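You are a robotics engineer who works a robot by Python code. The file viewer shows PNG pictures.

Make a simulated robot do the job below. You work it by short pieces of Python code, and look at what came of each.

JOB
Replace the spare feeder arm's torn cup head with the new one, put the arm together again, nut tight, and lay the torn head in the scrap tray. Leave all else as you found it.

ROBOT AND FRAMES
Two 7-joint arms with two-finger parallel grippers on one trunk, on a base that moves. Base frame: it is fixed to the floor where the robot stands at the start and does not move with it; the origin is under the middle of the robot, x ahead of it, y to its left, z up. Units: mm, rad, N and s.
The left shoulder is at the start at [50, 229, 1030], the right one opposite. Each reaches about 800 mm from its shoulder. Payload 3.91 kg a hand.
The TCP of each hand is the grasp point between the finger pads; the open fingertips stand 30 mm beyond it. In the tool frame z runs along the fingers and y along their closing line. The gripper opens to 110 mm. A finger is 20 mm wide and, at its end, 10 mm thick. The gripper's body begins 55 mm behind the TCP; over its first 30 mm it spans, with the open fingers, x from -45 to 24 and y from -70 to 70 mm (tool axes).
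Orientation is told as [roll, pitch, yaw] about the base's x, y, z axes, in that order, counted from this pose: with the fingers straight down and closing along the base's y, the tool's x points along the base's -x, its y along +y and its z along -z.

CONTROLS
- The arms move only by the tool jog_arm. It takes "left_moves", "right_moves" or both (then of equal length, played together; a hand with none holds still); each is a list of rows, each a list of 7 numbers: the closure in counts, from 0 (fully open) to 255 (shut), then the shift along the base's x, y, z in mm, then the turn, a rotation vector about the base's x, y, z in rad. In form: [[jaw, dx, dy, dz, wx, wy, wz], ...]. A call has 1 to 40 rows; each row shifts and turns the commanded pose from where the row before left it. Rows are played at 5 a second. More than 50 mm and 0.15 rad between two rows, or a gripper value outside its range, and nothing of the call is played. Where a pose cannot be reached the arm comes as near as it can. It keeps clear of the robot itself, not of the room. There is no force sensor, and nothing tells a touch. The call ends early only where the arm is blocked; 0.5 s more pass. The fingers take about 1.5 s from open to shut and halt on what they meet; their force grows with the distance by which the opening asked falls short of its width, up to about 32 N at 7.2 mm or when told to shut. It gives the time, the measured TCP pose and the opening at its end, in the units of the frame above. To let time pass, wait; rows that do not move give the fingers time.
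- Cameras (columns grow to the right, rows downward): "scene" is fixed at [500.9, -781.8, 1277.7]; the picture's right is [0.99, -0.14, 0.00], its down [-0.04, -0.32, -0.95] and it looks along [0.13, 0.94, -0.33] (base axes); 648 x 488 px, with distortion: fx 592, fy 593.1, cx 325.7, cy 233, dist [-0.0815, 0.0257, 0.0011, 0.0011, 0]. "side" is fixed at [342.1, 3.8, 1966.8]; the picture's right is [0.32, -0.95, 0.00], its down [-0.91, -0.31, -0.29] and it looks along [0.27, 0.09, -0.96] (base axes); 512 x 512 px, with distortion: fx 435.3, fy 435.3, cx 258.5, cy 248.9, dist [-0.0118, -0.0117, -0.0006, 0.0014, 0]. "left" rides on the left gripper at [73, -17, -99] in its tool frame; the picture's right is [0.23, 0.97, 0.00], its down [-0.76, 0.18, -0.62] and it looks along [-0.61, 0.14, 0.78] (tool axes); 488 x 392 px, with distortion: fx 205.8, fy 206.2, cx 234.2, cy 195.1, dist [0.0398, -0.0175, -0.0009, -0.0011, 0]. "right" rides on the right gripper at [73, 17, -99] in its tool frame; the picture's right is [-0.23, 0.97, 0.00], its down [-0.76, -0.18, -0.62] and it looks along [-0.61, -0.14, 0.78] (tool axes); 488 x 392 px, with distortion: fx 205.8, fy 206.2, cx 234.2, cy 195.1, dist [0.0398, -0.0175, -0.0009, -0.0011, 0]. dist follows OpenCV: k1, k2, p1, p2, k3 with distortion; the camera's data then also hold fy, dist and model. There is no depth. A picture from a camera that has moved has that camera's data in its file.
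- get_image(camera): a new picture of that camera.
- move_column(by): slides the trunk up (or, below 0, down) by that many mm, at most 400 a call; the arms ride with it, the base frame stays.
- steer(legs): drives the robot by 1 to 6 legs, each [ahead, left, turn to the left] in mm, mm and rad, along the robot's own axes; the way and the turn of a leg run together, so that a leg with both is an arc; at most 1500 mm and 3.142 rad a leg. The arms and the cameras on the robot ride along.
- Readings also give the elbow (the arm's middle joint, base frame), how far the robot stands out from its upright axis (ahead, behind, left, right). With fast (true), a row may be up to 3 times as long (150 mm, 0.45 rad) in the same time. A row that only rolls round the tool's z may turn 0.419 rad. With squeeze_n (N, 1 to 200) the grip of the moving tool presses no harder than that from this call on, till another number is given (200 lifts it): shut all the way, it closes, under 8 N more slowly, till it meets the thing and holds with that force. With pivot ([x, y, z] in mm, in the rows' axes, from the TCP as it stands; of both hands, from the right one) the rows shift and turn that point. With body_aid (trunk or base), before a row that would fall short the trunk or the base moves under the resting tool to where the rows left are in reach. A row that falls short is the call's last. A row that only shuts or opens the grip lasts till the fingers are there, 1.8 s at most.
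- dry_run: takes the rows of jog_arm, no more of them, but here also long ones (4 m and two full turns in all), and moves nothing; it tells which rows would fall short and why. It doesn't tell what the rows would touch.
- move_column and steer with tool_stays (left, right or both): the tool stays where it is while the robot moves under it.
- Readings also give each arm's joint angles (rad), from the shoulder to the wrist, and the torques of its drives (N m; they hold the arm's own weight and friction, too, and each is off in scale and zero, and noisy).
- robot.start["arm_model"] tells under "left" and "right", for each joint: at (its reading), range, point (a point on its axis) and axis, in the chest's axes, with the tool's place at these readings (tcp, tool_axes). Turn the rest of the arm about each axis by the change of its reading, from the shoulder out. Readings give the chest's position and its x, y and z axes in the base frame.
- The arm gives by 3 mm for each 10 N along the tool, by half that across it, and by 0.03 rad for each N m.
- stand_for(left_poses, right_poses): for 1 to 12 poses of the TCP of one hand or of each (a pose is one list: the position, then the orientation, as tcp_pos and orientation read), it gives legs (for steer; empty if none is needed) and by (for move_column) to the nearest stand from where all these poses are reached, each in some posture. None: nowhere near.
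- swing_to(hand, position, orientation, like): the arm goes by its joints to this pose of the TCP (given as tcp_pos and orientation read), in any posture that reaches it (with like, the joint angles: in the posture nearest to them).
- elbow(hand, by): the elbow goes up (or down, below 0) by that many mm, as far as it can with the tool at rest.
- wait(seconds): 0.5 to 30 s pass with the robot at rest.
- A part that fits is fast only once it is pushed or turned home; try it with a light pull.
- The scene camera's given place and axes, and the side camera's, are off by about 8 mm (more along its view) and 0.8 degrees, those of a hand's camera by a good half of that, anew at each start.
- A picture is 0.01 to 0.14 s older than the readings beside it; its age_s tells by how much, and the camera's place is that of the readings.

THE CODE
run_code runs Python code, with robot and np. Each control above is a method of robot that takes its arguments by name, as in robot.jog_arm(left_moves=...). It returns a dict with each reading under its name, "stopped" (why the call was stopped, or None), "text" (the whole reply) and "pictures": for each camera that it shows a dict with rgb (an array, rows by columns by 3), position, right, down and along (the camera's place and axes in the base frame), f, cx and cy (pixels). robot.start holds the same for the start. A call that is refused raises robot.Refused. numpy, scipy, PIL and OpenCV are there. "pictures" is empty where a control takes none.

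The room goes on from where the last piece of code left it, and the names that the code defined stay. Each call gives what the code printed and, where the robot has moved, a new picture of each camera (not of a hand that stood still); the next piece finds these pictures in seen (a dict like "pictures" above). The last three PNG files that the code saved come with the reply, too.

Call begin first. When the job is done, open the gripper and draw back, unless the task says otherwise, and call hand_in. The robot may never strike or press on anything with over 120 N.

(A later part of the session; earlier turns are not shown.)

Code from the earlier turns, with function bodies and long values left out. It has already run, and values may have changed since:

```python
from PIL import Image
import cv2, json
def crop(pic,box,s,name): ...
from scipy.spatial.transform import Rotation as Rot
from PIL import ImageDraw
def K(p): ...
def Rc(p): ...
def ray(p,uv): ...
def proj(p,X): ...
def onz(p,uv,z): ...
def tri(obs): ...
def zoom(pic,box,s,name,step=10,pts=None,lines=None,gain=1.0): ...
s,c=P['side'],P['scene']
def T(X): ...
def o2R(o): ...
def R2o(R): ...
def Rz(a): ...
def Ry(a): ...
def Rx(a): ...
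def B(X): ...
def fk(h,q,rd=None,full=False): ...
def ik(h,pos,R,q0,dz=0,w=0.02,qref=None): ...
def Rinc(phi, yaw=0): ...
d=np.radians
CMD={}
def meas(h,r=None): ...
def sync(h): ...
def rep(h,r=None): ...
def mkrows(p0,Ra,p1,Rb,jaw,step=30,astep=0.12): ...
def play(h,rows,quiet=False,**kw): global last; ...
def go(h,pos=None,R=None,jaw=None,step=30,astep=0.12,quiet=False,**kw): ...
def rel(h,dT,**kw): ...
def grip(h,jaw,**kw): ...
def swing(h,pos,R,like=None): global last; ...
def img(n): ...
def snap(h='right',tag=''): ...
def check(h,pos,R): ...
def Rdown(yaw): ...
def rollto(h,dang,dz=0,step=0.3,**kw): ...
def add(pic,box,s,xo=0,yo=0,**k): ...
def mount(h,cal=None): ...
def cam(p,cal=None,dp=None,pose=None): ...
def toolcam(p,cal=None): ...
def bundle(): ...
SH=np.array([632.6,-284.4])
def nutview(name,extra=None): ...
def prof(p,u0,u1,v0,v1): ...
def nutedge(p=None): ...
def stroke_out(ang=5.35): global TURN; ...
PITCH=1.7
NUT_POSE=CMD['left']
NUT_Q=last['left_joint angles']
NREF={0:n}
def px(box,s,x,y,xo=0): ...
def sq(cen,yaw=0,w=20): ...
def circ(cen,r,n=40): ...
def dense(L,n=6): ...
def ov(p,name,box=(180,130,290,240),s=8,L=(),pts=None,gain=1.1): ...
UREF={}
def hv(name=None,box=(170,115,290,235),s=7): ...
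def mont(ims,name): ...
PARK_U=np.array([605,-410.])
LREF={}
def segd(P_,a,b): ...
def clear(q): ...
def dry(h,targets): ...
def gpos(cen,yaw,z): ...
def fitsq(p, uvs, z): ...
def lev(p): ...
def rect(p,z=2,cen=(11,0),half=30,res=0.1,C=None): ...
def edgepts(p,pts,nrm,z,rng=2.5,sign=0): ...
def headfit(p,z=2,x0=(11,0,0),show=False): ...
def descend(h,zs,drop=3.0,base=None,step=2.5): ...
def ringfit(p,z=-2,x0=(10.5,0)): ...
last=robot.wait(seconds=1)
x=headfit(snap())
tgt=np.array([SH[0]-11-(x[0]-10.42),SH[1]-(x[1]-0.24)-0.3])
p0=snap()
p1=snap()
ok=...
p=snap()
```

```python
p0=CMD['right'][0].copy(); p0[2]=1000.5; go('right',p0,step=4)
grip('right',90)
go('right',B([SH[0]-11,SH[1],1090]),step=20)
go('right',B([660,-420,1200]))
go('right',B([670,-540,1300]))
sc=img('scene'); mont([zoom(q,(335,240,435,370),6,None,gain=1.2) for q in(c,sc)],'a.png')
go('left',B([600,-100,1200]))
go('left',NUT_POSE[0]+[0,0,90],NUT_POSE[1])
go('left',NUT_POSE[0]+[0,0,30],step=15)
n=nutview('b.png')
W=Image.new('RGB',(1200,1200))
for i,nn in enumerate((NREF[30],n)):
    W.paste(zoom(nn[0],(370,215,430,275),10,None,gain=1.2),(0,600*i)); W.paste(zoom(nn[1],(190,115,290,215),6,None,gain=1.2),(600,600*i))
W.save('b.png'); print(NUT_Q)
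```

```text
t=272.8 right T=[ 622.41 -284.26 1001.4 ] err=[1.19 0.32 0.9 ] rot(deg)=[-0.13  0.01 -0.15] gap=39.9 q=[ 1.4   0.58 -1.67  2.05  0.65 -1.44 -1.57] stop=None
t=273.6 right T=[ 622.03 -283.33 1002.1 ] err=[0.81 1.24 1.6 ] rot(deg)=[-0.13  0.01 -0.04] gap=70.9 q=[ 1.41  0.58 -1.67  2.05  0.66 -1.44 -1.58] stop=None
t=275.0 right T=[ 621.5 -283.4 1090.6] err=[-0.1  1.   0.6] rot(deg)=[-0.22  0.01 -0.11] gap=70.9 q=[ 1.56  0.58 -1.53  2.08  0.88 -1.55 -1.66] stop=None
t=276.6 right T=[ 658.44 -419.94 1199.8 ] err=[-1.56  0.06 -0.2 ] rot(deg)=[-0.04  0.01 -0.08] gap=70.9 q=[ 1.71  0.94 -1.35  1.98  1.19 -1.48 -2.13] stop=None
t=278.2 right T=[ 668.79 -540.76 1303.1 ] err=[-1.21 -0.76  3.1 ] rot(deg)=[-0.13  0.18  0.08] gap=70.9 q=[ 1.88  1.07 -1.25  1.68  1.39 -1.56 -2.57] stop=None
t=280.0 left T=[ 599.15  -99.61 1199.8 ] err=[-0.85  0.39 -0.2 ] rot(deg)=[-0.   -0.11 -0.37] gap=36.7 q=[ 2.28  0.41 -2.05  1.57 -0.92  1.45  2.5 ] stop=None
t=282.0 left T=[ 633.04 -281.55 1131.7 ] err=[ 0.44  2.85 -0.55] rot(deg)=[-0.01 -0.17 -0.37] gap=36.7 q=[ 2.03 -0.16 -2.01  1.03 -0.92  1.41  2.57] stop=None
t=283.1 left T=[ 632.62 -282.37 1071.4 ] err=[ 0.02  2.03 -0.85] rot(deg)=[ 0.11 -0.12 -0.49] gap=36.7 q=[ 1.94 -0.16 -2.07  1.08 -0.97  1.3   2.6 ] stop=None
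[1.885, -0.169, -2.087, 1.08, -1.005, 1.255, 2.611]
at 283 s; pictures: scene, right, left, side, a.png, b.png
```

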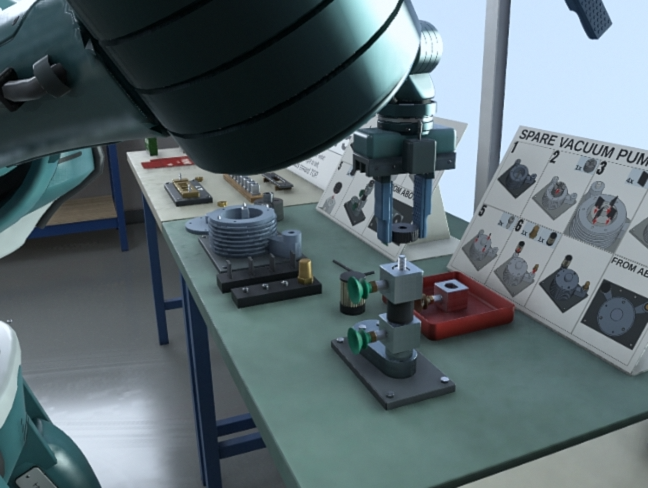

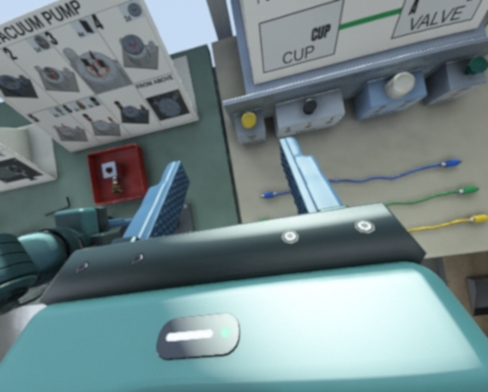

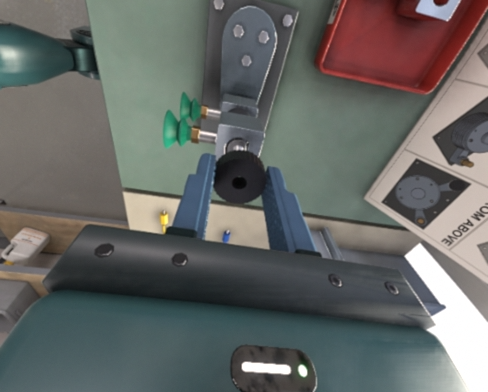

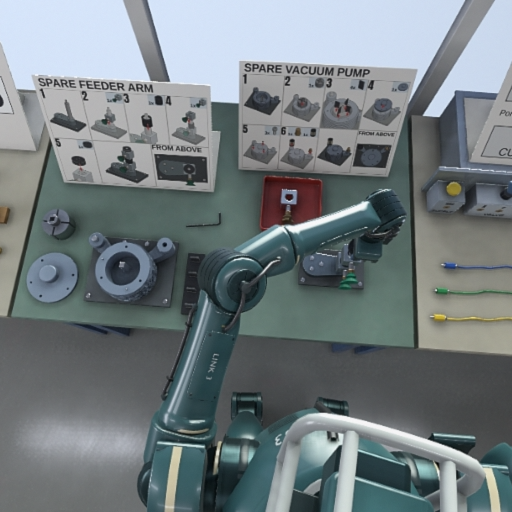

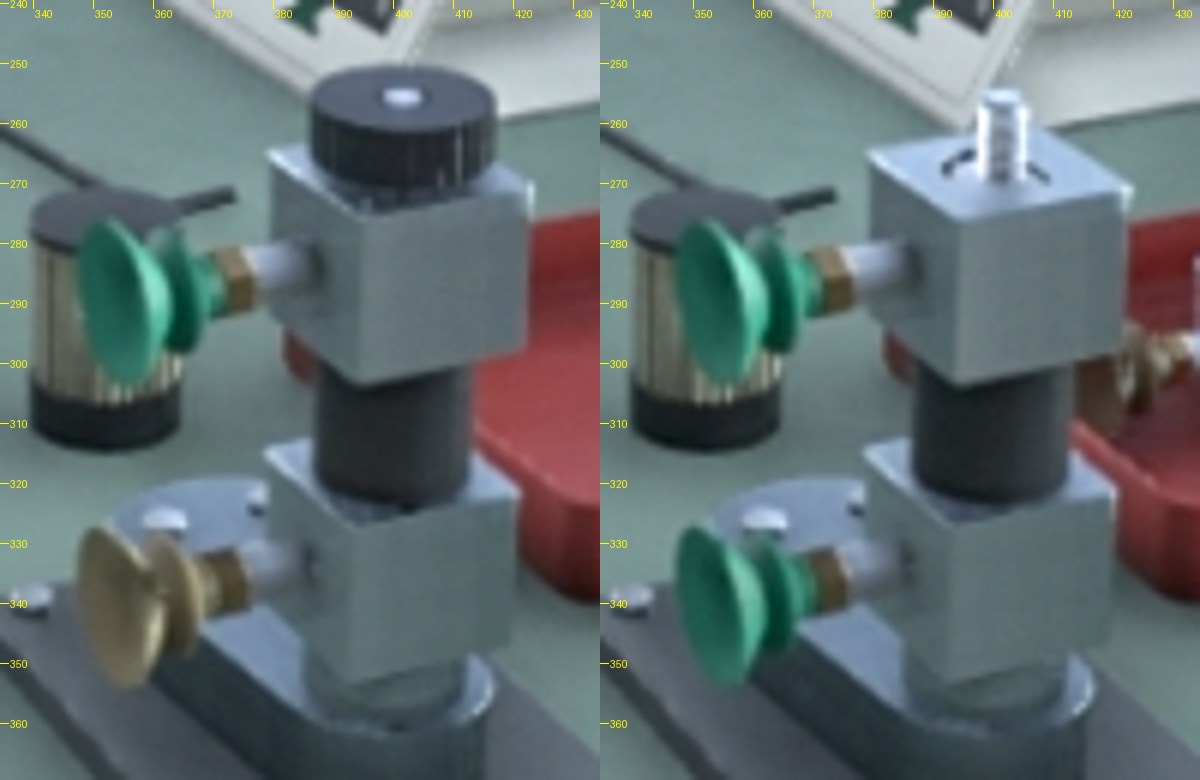

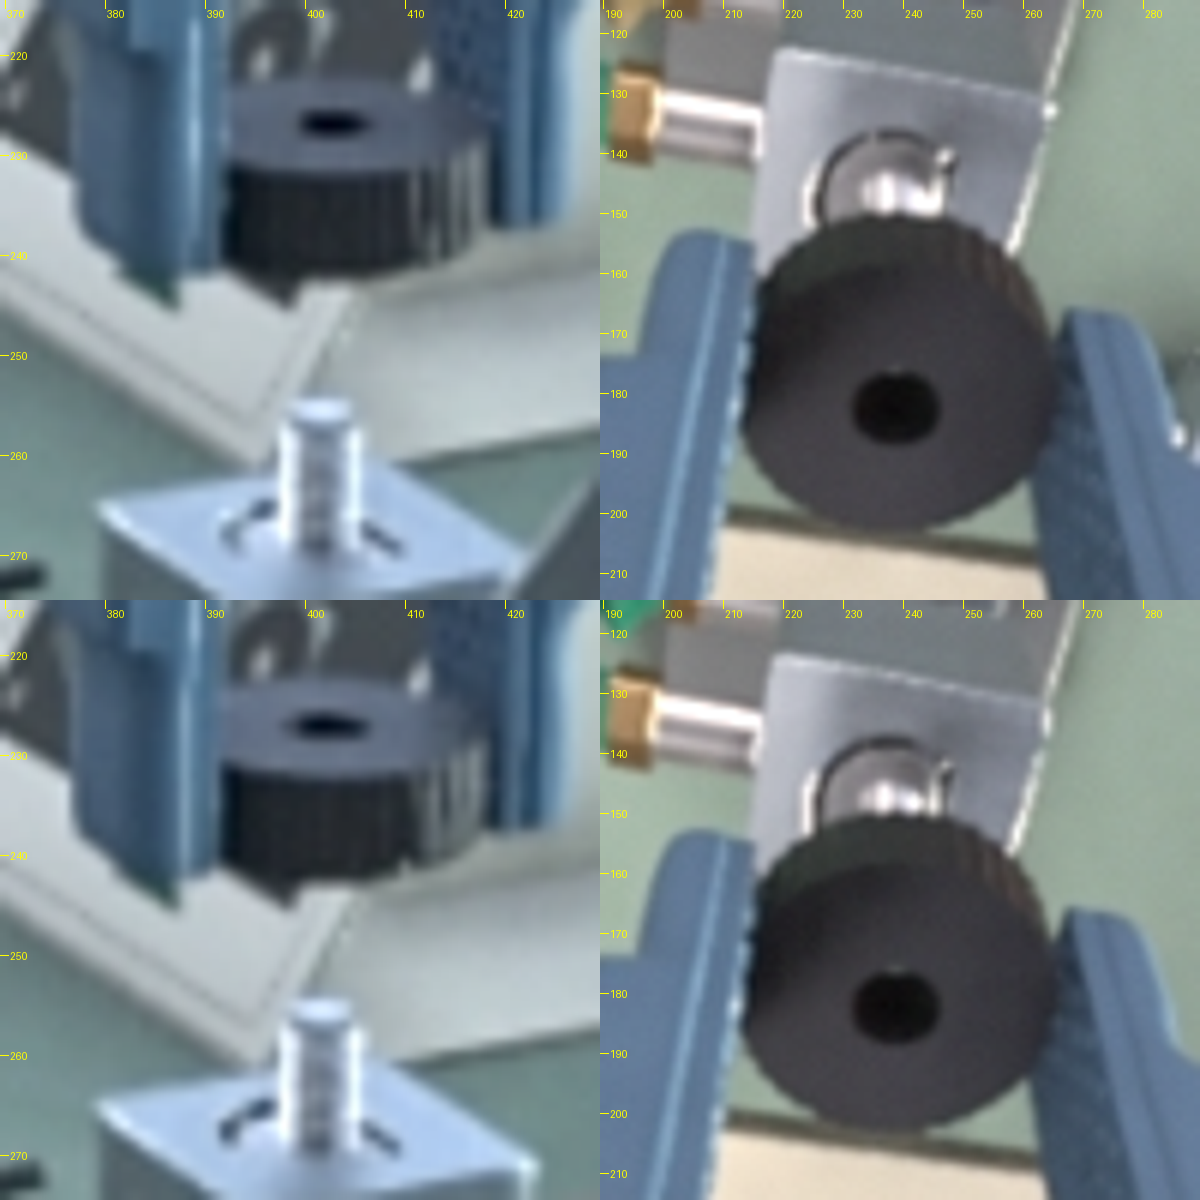

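```python
go('left',NUT_POSE[0]+[0,0,13]+B([0,-0.5,0]),step=5)
n13=nutview('b.png')
def rw(p): return rect(p,z=1003,cen=SH,half=30,C=cam(p,pose=p['cmd']))
def cubeoff(p):
    a=cv2.GaussianBlur(rw(p)[...,2].astype(np.float32),(0,0),2)
    # image rows: u down from +30; columns: v from +30
    def edge(pr,c0):
        g=np.abs(np.gradient(pr)); k=c0-30+g[c0-30:c0+30].argmax(); return 30-k*0.1
    return edge(a[130:230].mean(0),100),edge(a[370:470].mean(0),100),edge(a[:,110:170].mean(1),100),edge(a[:,110:170].mean(1),500)
LL=[NREF[0][1],NREF[6][1],NREF[12][1],NREF[30][1],n[1],n13[1]]
for p in LL: print(T(p['cmd'][0]),np.round(cubeoff(p),2))
W=Image.new('RGB',(1803,1202))
for i,p in enumerate(LL):
    im=Image.fromarray(rw(p)); dd=ImageDraw.Draw(im); dd.rectangle([100,100,500,500],outline=(255,255,0)); W.paste(im,(601*(i%3),601*(i//3)))
W.save('a.png')
mont([zoom(q[0],(375,230,430,280),8,None,gain=1.2) for q in(NREF[0],NREF[6],NREF[12],n13)],'b.png')
```

```text
t=284.3 left T=[ 633.27 -285.02 1056.2 ] err=[ 0.67 -0.12  0.95] rot(deg)=[ 0.11 -0.12 -0.49] gap=36.7 q=[ 1.91 -0.17 -2.08  1.07 -0.98  1.28  2.6 ] stop=None
[ 632.6  -284.4  1042.25] [ 18.3  18.3  18.5 -20.2]
[ 632.6  -284.4  1048.25] [ 19.6  18.1  18.9 -20. ]
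[ 632.6  -284.4  1054.25] [ 19.8  18.2  18.4 -20.2]
[ 632.6  -284.4  1072.25] [ 19.4  19.3  19.9 -20. ]
[ 632.6  -284.4  1072.25] [ 18.6  18.6  19.7 -20.1]
[ 632.6  -284.9  1055.25] [ 20.2  18.7  18.4 -20.1]
at 284 s; pictures: scene, left, side, a.png, b.png
```

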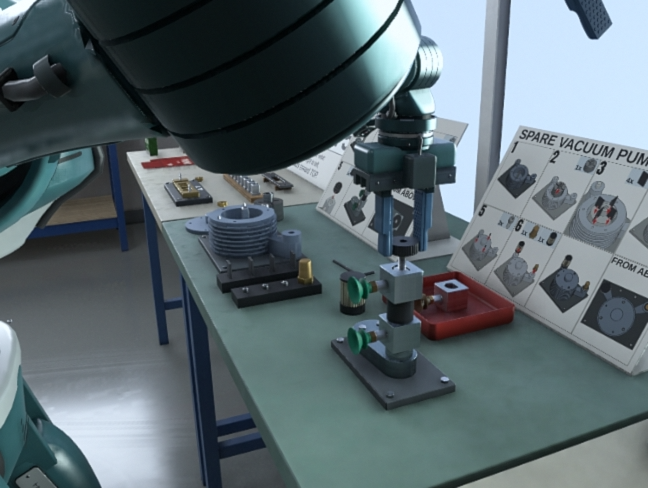

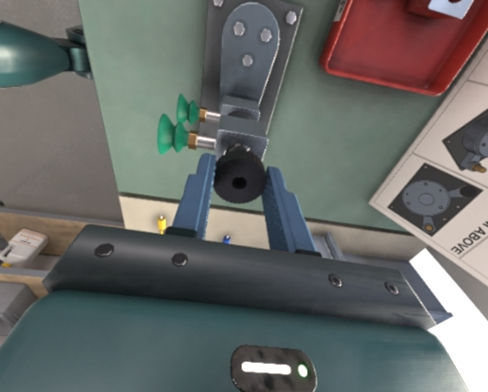

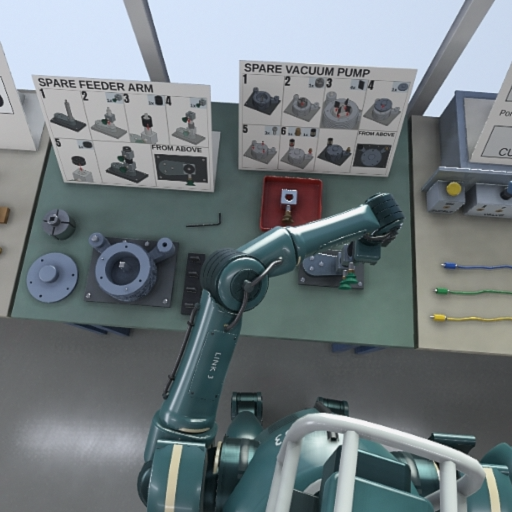

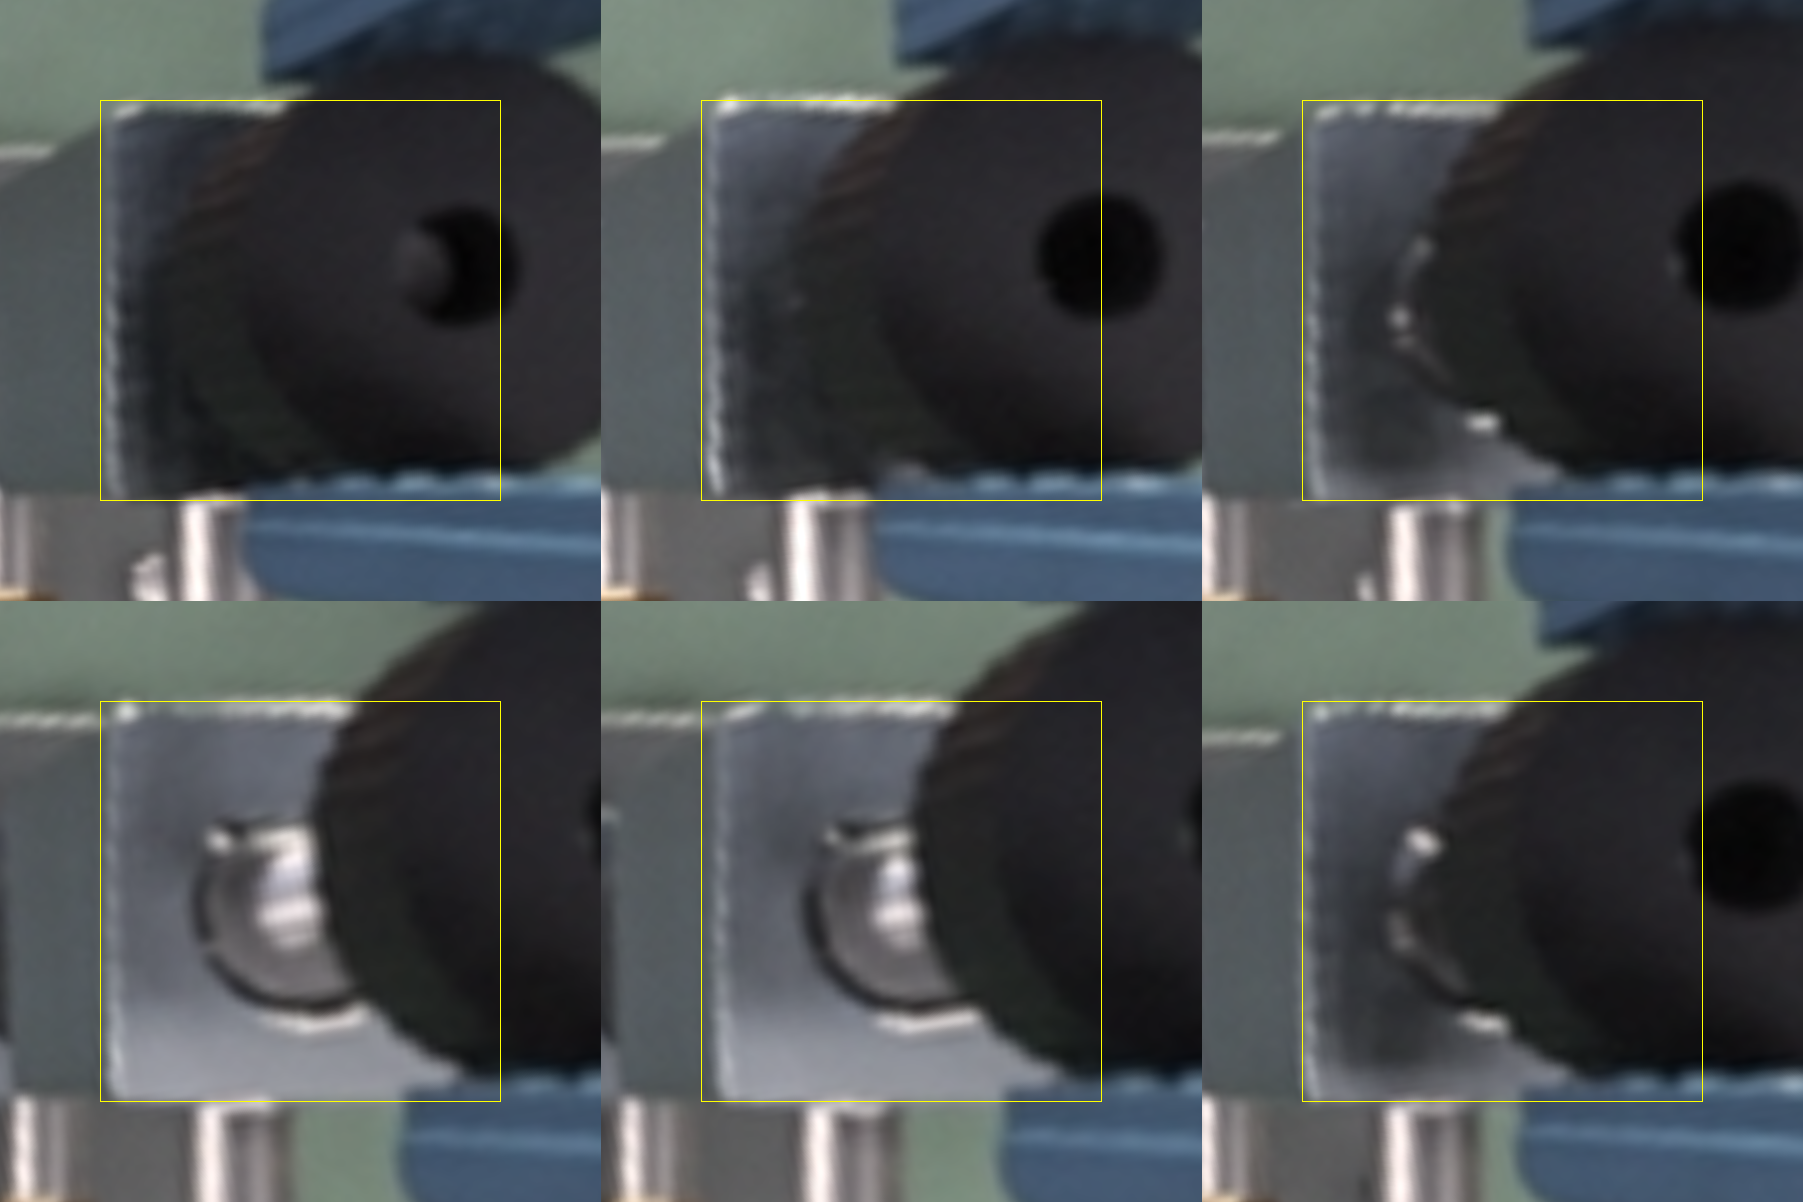

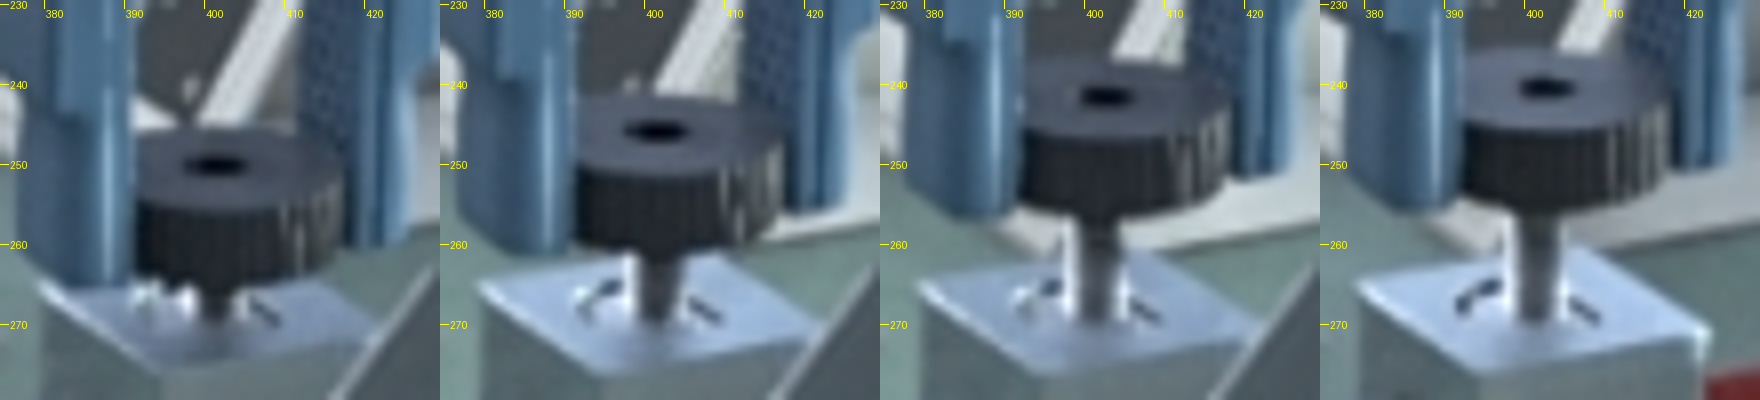

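```python
go('left',B([632.0,-284.3,1055.25]),step=3)
ok=descend('left',[1053,1051.5,1050,1048.5,1047,1045,1043.5,1042,1041,1040,1039,1038],drop=2.2)
n=nutview('a.png'); print(nutedge(n[0]))
```

```text
t=284.6 left T=[ 633.57 -284.68 1056.4 ] err=[ 1.57 -0.38  1.15] rot(deg)=[ 0.11 -0.12 -0.49] gap=36.7 q=[ 1.91 -0.17 -2.08  1.07 -0.98  1.28  2.6 ] stop=None
1053 meas [ 632.35 -282.2  1052.7 ] tq [15.21, 3.0, 5.18, -2.85, -0.01, -0.17, 0.12]
1051.5 meas [ 632.47 -282.95 1052.4 ] tq [15.38, 2.02, 5.13, -2.7, -0.06, -0.15, 0.18]
1050 meas [ 632.11 -282.75 1050.9 ] tq [15.07, 2.2, 4.89, -3.51, -0.08, 0.15, 0.16]
1048.5 meas [ 632.71 -282.81 1048.  ] tq [15.47, 1.86, 4.63, -3.1, -0.06, -0.11, 0.11]
1047 meas [ 631.91 -282.7  1046.3 ] tq [15.74, 2.09, 5.14, -3.0, -0.04, -0.12, 0.12]
1045 meas [ 632.49 -282.85 1045.6 ] tq [15.29, 1.88, 5.25, -3.0, -0.1, -0.15, 0.19]
1043.5 meas [ 632.62 -282.78 1044.9 ] tq [15.44, 2.07, 4.83, -3.11, -0.07, -0.18, 0.17]
1042 meas [ 633.53 -283.64 1040.8 ] tq [16.55, 3.48, 4.63, -3.51, -0.38, -0.06, 0.14]
1041 meas [ 633.43 -283.62 1040.8 ] tq [15.29, 2.28, 4.54, -3.6, -0.22, -0.01, 0.2]
1040 meas [ 633.43 -283.62 1040.8 ] tq [14.14, 1.9, 4.49, -3.46, -0.21, -0.18, 0.11]
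1039 meas [ 633.43 -283.62 1040.8 ] tq [13.55, 2.78, 3.42, -2.32, -0.34, 0.05, 0.05]
1038 meas [ 633.43 -283.62 1040.8 ] tq [12.21, 1.3, 3.6, -2.73, -0.23, -0.2, 0.21]
contact
256.38235294117646
at 290 s; pictures: scene, left, side, a.png
```

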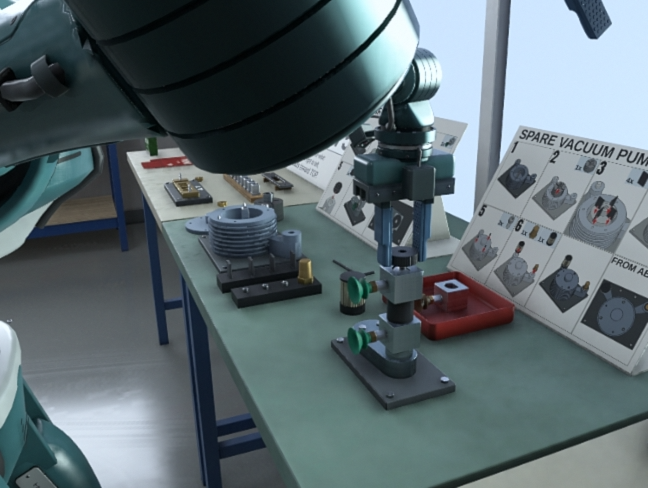

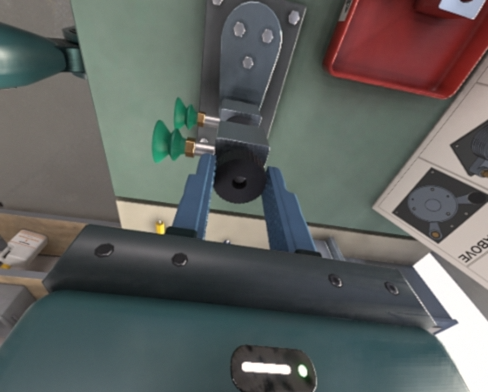

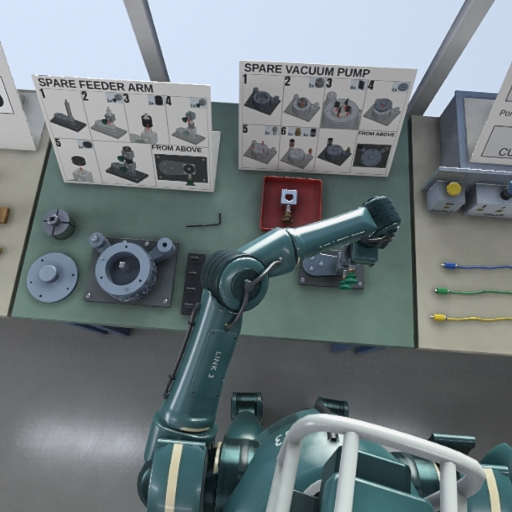

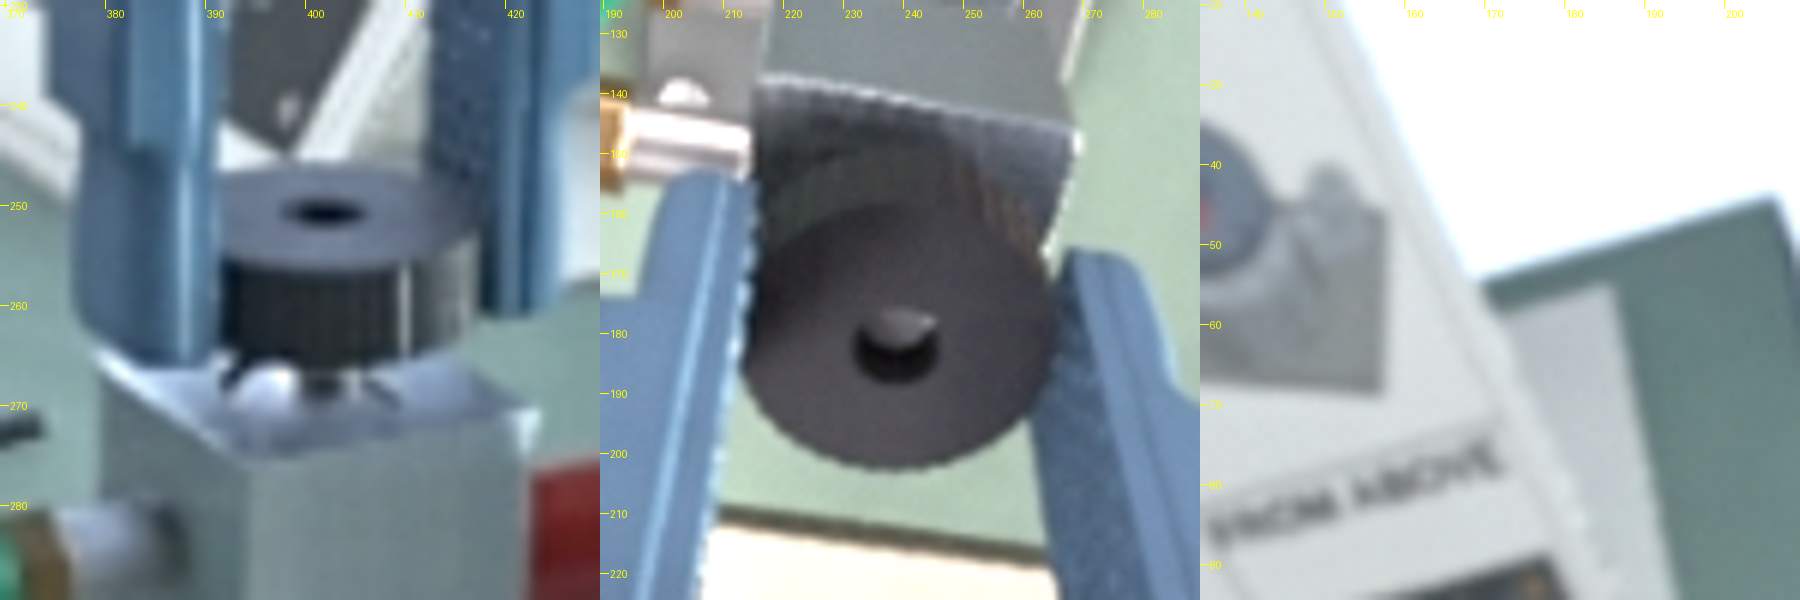

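```python
go('left',B([632.2,-284.3,1040.2]),step=3)
TIN=0
def turn_in(ang,step=0.25):
    global TIN
    rollto('left',-ang,dz=-PITCH*ang/2/np.pi,step=step,quiet=True); TIN+=ang
    e=Rot.from_matrix(meas('left')[1]@CMD['left'][1].T).as_rotvec()
    print('in',round(TIN/2/np.pi,2),'z',last['left_tcp_pos'][2],'cmd',CMD['left'][0][2].round(1),'lag',e[2].round(3),'gap',last['left_finger_gap'],'q7',last['left_joint angles'][6],last['left_joint torques'])
for k in range(3): turn_in(5.35/3)
z0=last['left_tcp_pos'][2]; a=snap('left'); sa=img('scene')
rel('left',[0,0,3.5]); print(last['left_joint torques']); sb=img('scene')
rel('left',[0,0,-2.6])
mont([zoom(q,(375,230,430,280),10,None,gain=1.2) for q in(sa,sb)],'b.png')
```

```text
t=290.5 left T=[ 633.43 -283.62 1040.8 ] err=[1.23 0.68 0.6 ] rot(deg)=[-0.   -0.06 -0.54] gap=36.7 q=[ 1.89 -0.17 -2.09  1.08 -0.99  1.25  2.6 ] stop=None
in 0.28 z 1041.2 cmd 1039.7 lag -0.007 gap 36.7 q7 0.873 [14.03, 1.81, 4.52, -0.83, 0.04, 0.5, 0.06]
in 0.57 z 1041.5 cmd 1039.2 lag -0.005 gap 36.7 q7 -0.878 [13.07, 1.43, 4.22, -1.09, -0.02, 0.89, 0.04]
in 0.85 z 1041.0 cmd 1038.8 lag -0.005 gap 36.7 q7 -2.656 [13.59, 1.62, 4.62, -1.61, -0.58, -0.06, 0.06]
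t=297.0 left T=[ 631.61 -283.86 1041.  ] err=[-0.59  0.44 -1.25] rot(deg)=[-0.01  0.08 -0.27] gap=36.7 q=[ 1.67 -0.09 -1.72  1.08 -1.41  1.48 -2.65] stop=None
[16.69, 1.76, 5.5, -1.04, -0.39, 0.1, 0.15]
t=297.5 left T=[ 631.64 -283.77 1041.  ] err=[-0.56  0.53  1.35] rot(deg)=[-0.04  0.04 -0.27] gap=36.7 q=[ 1.66 -0.09 -1.72  1.07 -1.41  1.48 -2.66] stop=None
at 297 s; pictures: scene, left, side, b.png
```

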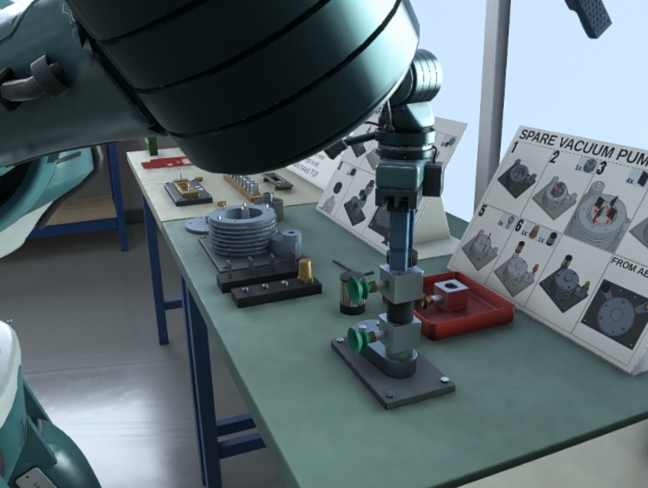

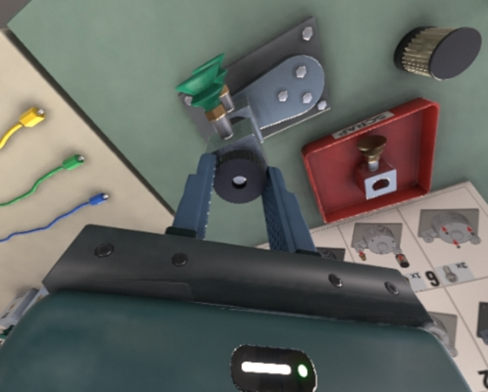

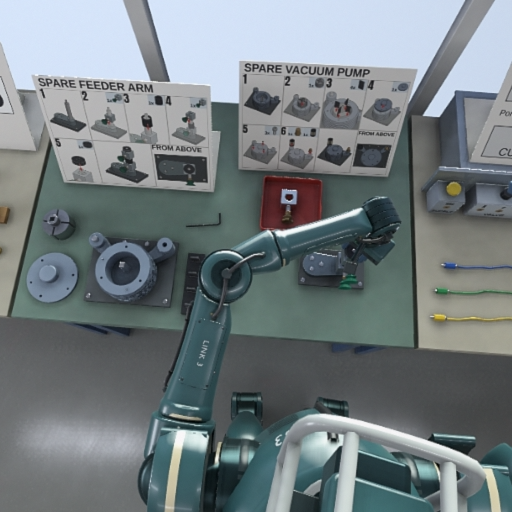

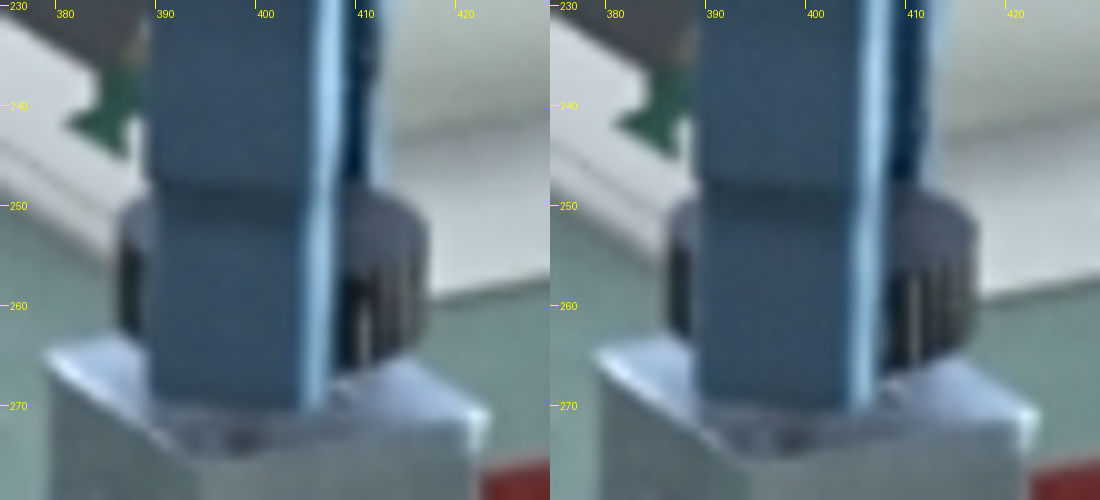

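```python
def regrip(back=5.35):
    grip('left',140,quiet=True); rollto('left',back,step=0.4,quiet=True)
    e=nutedge(); hgt=(261.18-e)*1.335; print('edge',round(e,2),'height',round(hgt,2))
    go('left',B([632.2,-284.3,1035.7+max(hgt,0)]),quiet=True); return hgt
for j in range(2):
    hgt=regrip()
    grip('left',255,quiet=True)
    for k in range(2): turn_in(5.35/2)
hgt=regrip()
n=nutview('a.png')
```

```text
edge 257.38 height 5.08
in 1.28 z 1039.8 cmd 1040.1 lag -0.009 gap 37.0 q7 0.0 [13.72, 2.54, 4.44, -1.61, -0.1, 0.95, 0.09]
in 1.7 z 1039.0 cmd 1039.3 lag -0.002 gap 37.0 q7 -2.653 [15.96, 1.98, 5.08, -1.28, -0.59, -0.24, 0.07]
edge 258.38 height 3.74
in 2.13 z 1037.8 cmd 1038.7 lag -0.003 gap 37.2 q7 0.0 [14.91, 1.81, 4.6, -1.91, -0.31, 0.2, 0.05]
in 2.55 z 1036.7 cmd 1038.0 lag 0.0 gap 37.2 q7 -2.648 [14.1, 0.76, 5.04, -0.76, -0.22, 0.08, 0.17]
edge 259.45 height 2.31
at 323 s; pictures: scene, left, side, a.png
```

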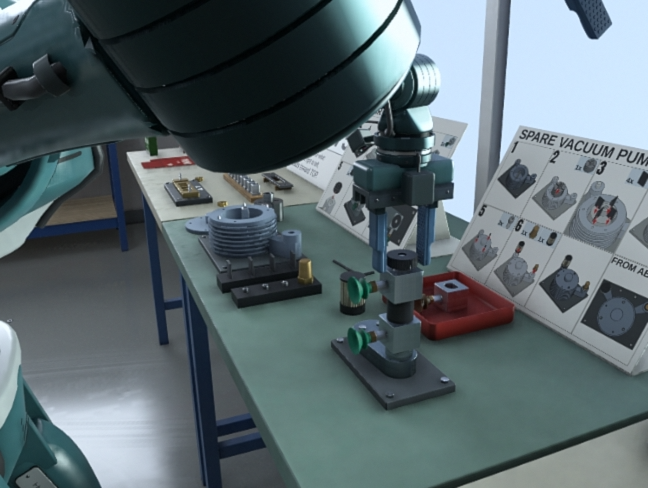

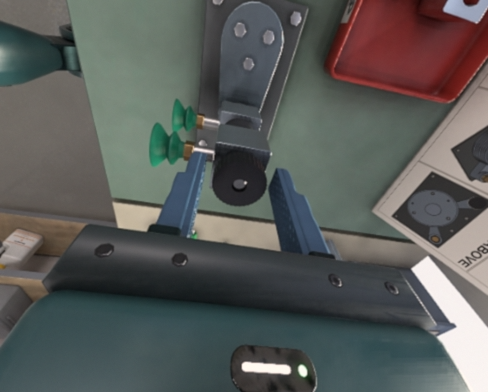

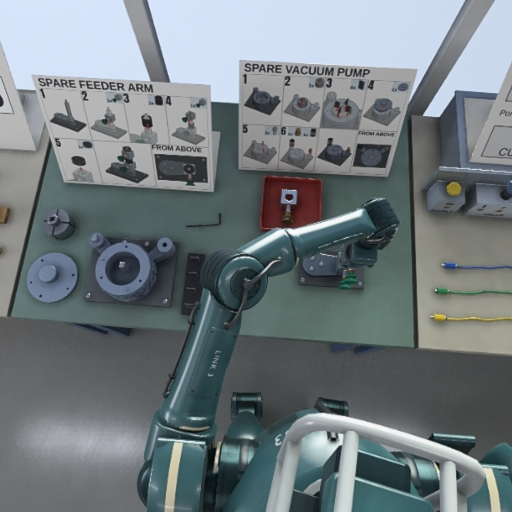

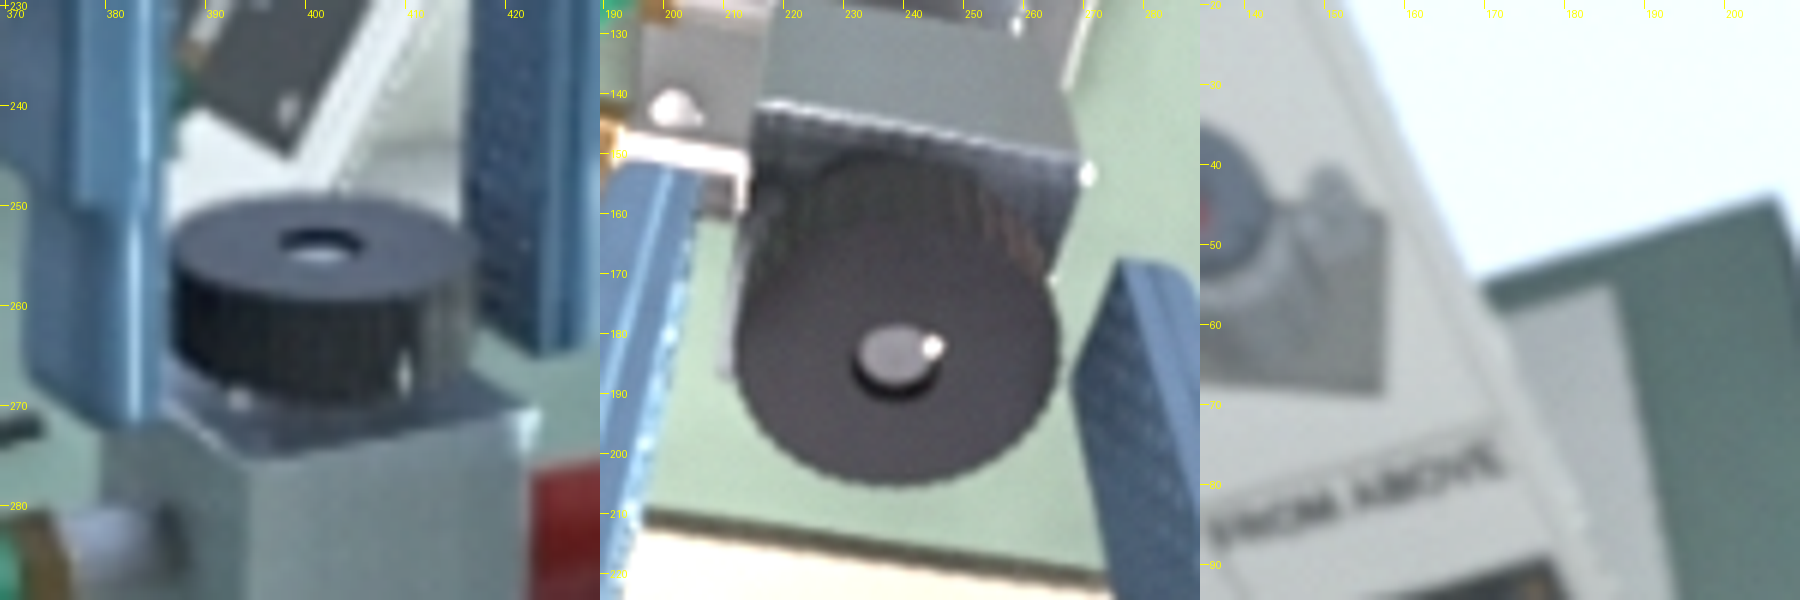

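```python
rel('left',[0,0.4,0.8],quiet=True)
grip('left',255,quiet=True)
for k in range(4): turn_in(5.35/4)
hgt=regrip()
rel('left',[0,0.4,0.9],quiet=True)
grip('left',255,quiet=True)
for k in range(14):
    turn_in(0.35,step=0.12)
    if last['left_joint torques'][6]<-0.35: break
n=nutview('a.png')
```

```text
in 2.77 z 1035.7 cmd 1038.4 lag 0.0 gap 37.0 q7 1.323 [14.95, 2.19, 4.7, -1.81, 0.08, 0.8, 0.03]
in 2.98 z 1036.8 cmd 1038.1 lag 0.002 gap 37.0 q7 0.009 [15.38, 2.83, 4.68, -1.24, -0.33, 0.99, 0.05]
in 3.19 z 1035.8 cmd 1037.7 lag -0.003 gap 37.0 q7 -1.323 [14.94, 3.35, 4.65, -1.1, -0.65, 0.55, 0.06]
in 3.41 z 1036.5 cmd 1037.4 lag 0.003 gap 37.0 q7 -2.642 [14.87, 0.9, 4.93, -0.95, -0.29, 0.29, 0.05]
edge 260.55 height 0.84
in 3.46 z 1034.0 cmd 1037.3 lag 0.003 gap 36.4 q7 2.311 [17.63, 2.19, 6.41, -1.84, 0.18, 0.01, 0.15]
in 3.52 z 1034.4 cmd 1037.3 lag 0.009 gap 36.4 q7 1.972 [16.51, 1.37, 5.78, -1.46, 0.13, 0.27, 0.13]
in 3.57 z 1034.4 cmd 1037.2 lag 0.011 gap 36.4 q7 1.632 [16.49, 2.11, 6.54, -1.05, 0.39, 0.75, 0.02]
in 3.63 z 1034.0 cmd 1037.1 lag 0.009 gap 36.4 q7 1.286 [16.89, 1.98, 5.77, -0.7, 0.04, 1.05, 0.07]
in 3.68 z 1034.0 cmd 1037.0 lag 0.016 gap 36.4 q7 0.946 [15.74, 1.89, 6.12, -0.87, 0.13, 1.08, -0.07]
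in 3.74 z 1033.7 cmd 1036.9 lag 0.015 gap 36.4 q7 0.602 [16.02, 1.68, 6.02, -0.23, 0.18, 0.67, -0.11]
in 3.8 z 1033.7 cmd 1036.8 lag 0.012 gap 36.4 q7 0.253 [16.49, 2.78, 5.42, -0.79, 0.04, 0.96, -0.07]
in 3.85 z 1034.0 cmd 1036.7 lag 0.014 gap 36.4 q7 -0.094 [16.02, 2.49, 5.59, -0.33, 0.0, 1.0, -0.06]
in 3.91 z 1034.0 cmd 1036.6 lag 0.014 gap 36.4 q7 -0.438 [17.44, 3.44, 5.84, -0.58, -0.19, 1.43, -0.07]
in 3.96 z 1034.7 cmd 1036.5 lag 0.008 gap 36.4 q7 -0.792 [17.97, 2.66, 6.02, -2.3, -0.33, 1.3, -0.05]
in 4.02 z 1034.7 cmd 1036.4 lag 0.011 gap 36.4 q7 -1.141 [17.33, 3.09, 5.46, -1.37, -0.64, 0.72, -0.1]
in 4.07 z 1033.0 cmd 1036.3 lag 0.016 gap 36.4 q7 -1.484 [17.2, 3.16, 5.71, -1.61, -0.87, 0.53, -0.18]
in 4.13 z 1033.0 cmd 1036.2 lag 0.021 gap 36.4 q7 -1.826 [18.78, 2.76, 6.45, -0.86, -0.69, 0.24, -0.26]
in 4.19 z 1033.0 cmd 1036.1 lag 0.027 gap 36.4 q7 -2.168 [18.1, 2.23, 6.3, -1.06, -0.63, 0.51, -0.36]
at 349 s; pictures: scene, left, side, a.png
```

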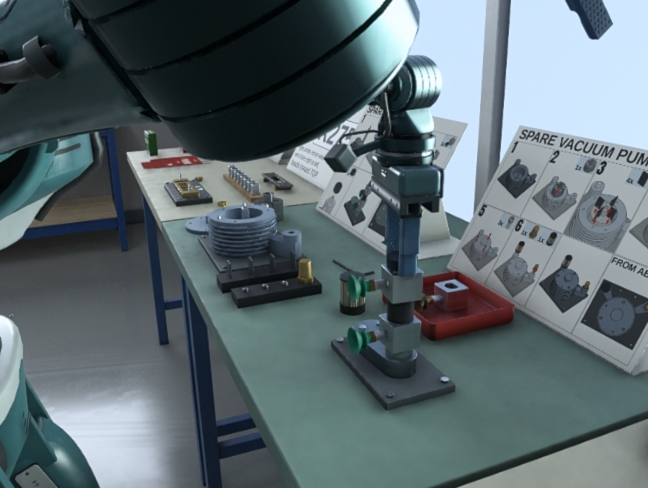

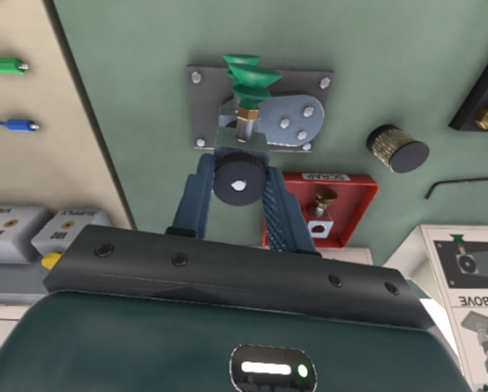

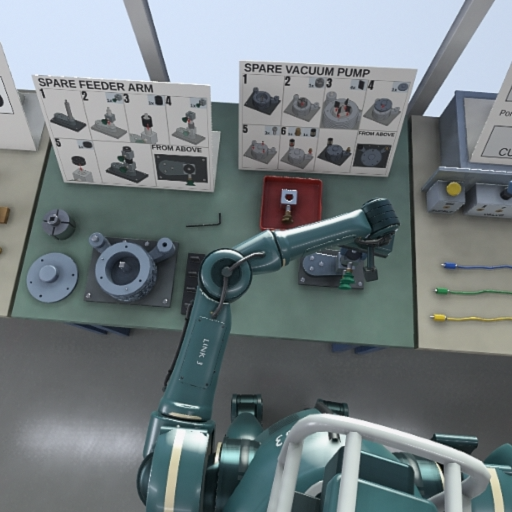

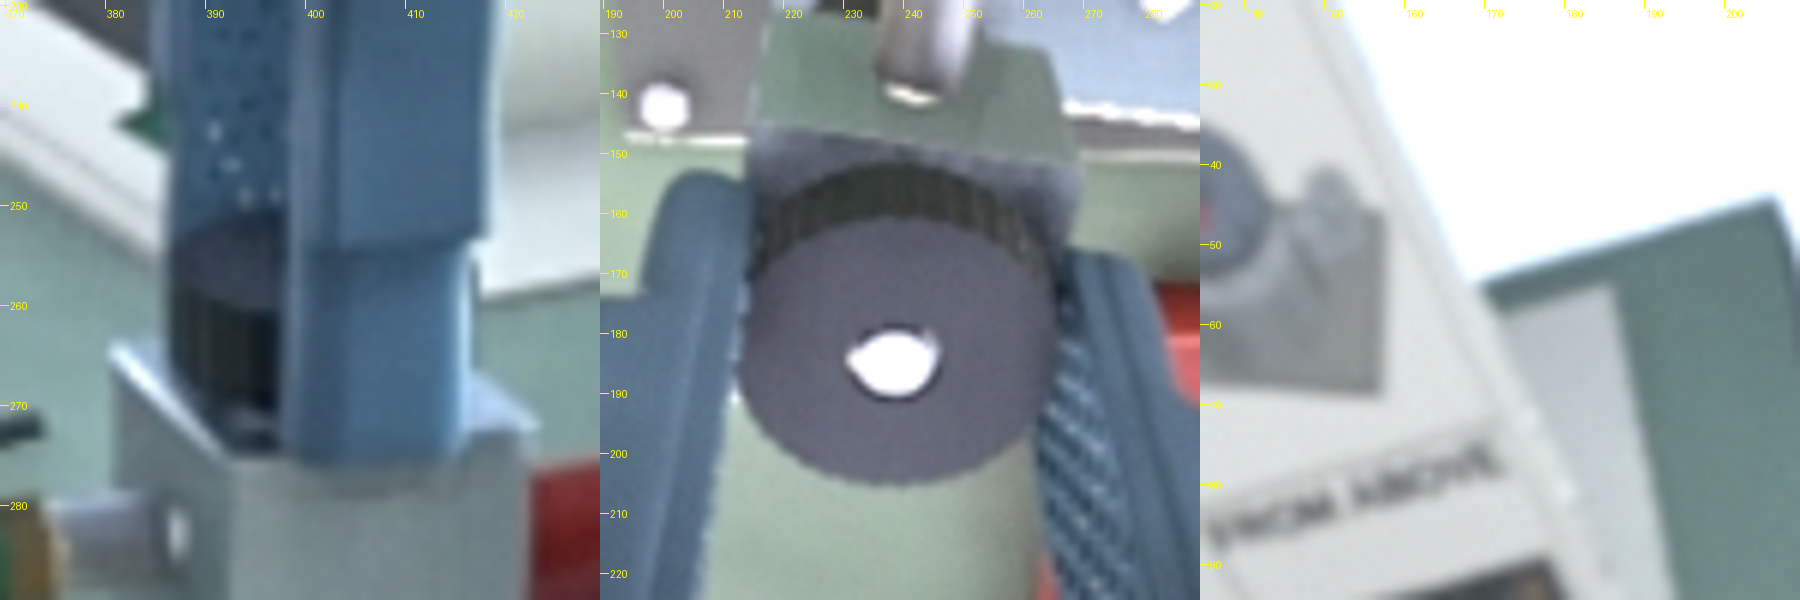

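```python
grip('left',140); print(last['text'])
rel('left',[0,0,6]); rollto('left',4.6,step=0.4)
print(nutedge())
n=nutview('a.png')
sc=n[0]; mont([zoom(q,(335,240,435,370),6,None,gain=1.2) for q in(c,sc)],'b.png')
p=n[1]; ov(p,'c.png',box=(140,80,300,220),s=6,L=[sq([*SH,1003],d(.3)),sq([*SH,935],d(.3)),np.array([B([*SH,985]),B([SH[0]-65,SH[1],985])]),np.array([B([*SH,917]),B([SH[0]-65,SH[1],917])])])
```

```text
t=350.6 left T=[ 632.09 -282.44 1034.5 ] err=[-0.11  1.46 -1.62] rot(deg)=[-0.06  0.25  0.42] gap=50.3 q=[ 1.63 -0.09 -1.72  1.08 -1.44  1.46 -2.19] stop=None
time: 350.6
left_tcp_pos: [682.9, -113.8, 1034.5]
left_orientation: [-0.002, 0.004, 0.044]
left_finger_gap: 50.3
left_joint angles: [1.634, -0.089, -1.723, 1.08, -1.438, 1.464, -2.19]
left_joint torques: [15.55, 0.09, 5.97, -0.87, -0.08, -0.16, 0.16]
left_elbow: [484.4, 111.1, 1255.2]
right_tcp_pos: [784.2, -353.5, 1302.2]
right_orientation: [0.003, 0.697, -2.88]
right_finger_gap: 70.9
right_joint angles: [1.857, 1.084, -1.258, 1.707, 1.379, -1.541, -2.553]
right_joint torques: [13.86, -3.27, 6.17, -1.44, -0.27, 0.65, -0.1]
right_elbow: [504.7, -585.3, 1291.7]
left joints allow a turn about the tool's z of: [0.698, -5.236]
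trunk travel left (down, up): [-456.0, 47.0]
robot x, y, heading: [184.2, -157.7, 0.254]
stands out: [560.0, 295.0, 295.0, 561.0]
chest position: [184.0, -154.9, 1238.9]
chest axes: [[0.9684, 0.2494, 0.0], [-0.2494, 0.9684, 0.0], [0.0, 0.0, 1.0]]
t=351.3 left T=[ 632.88 -283.37 1041.1 ] err=[ 0.68  0.53 -1.02] rot(deg)=[-0.09  0.14  0.42] gap=50.3 q=[ 1.66 -0.09 -1.71  1.08 -1.42  1.49 -2.19] stop=None
t=354.1 left T=[ 632.25 -282.59 1039.6 ] err=[ 0.05  1.31 -2.52] rot(deg)=[-0.16 -0.13  0.49] gap=50.3 q=[ 1.81 -0.13 -1.96  1.09 -1.15  1.32  2.37] stop=None
261.26361529548086
at 354 s; pictures: scene, left, side, a.png, b.png, c.png
```

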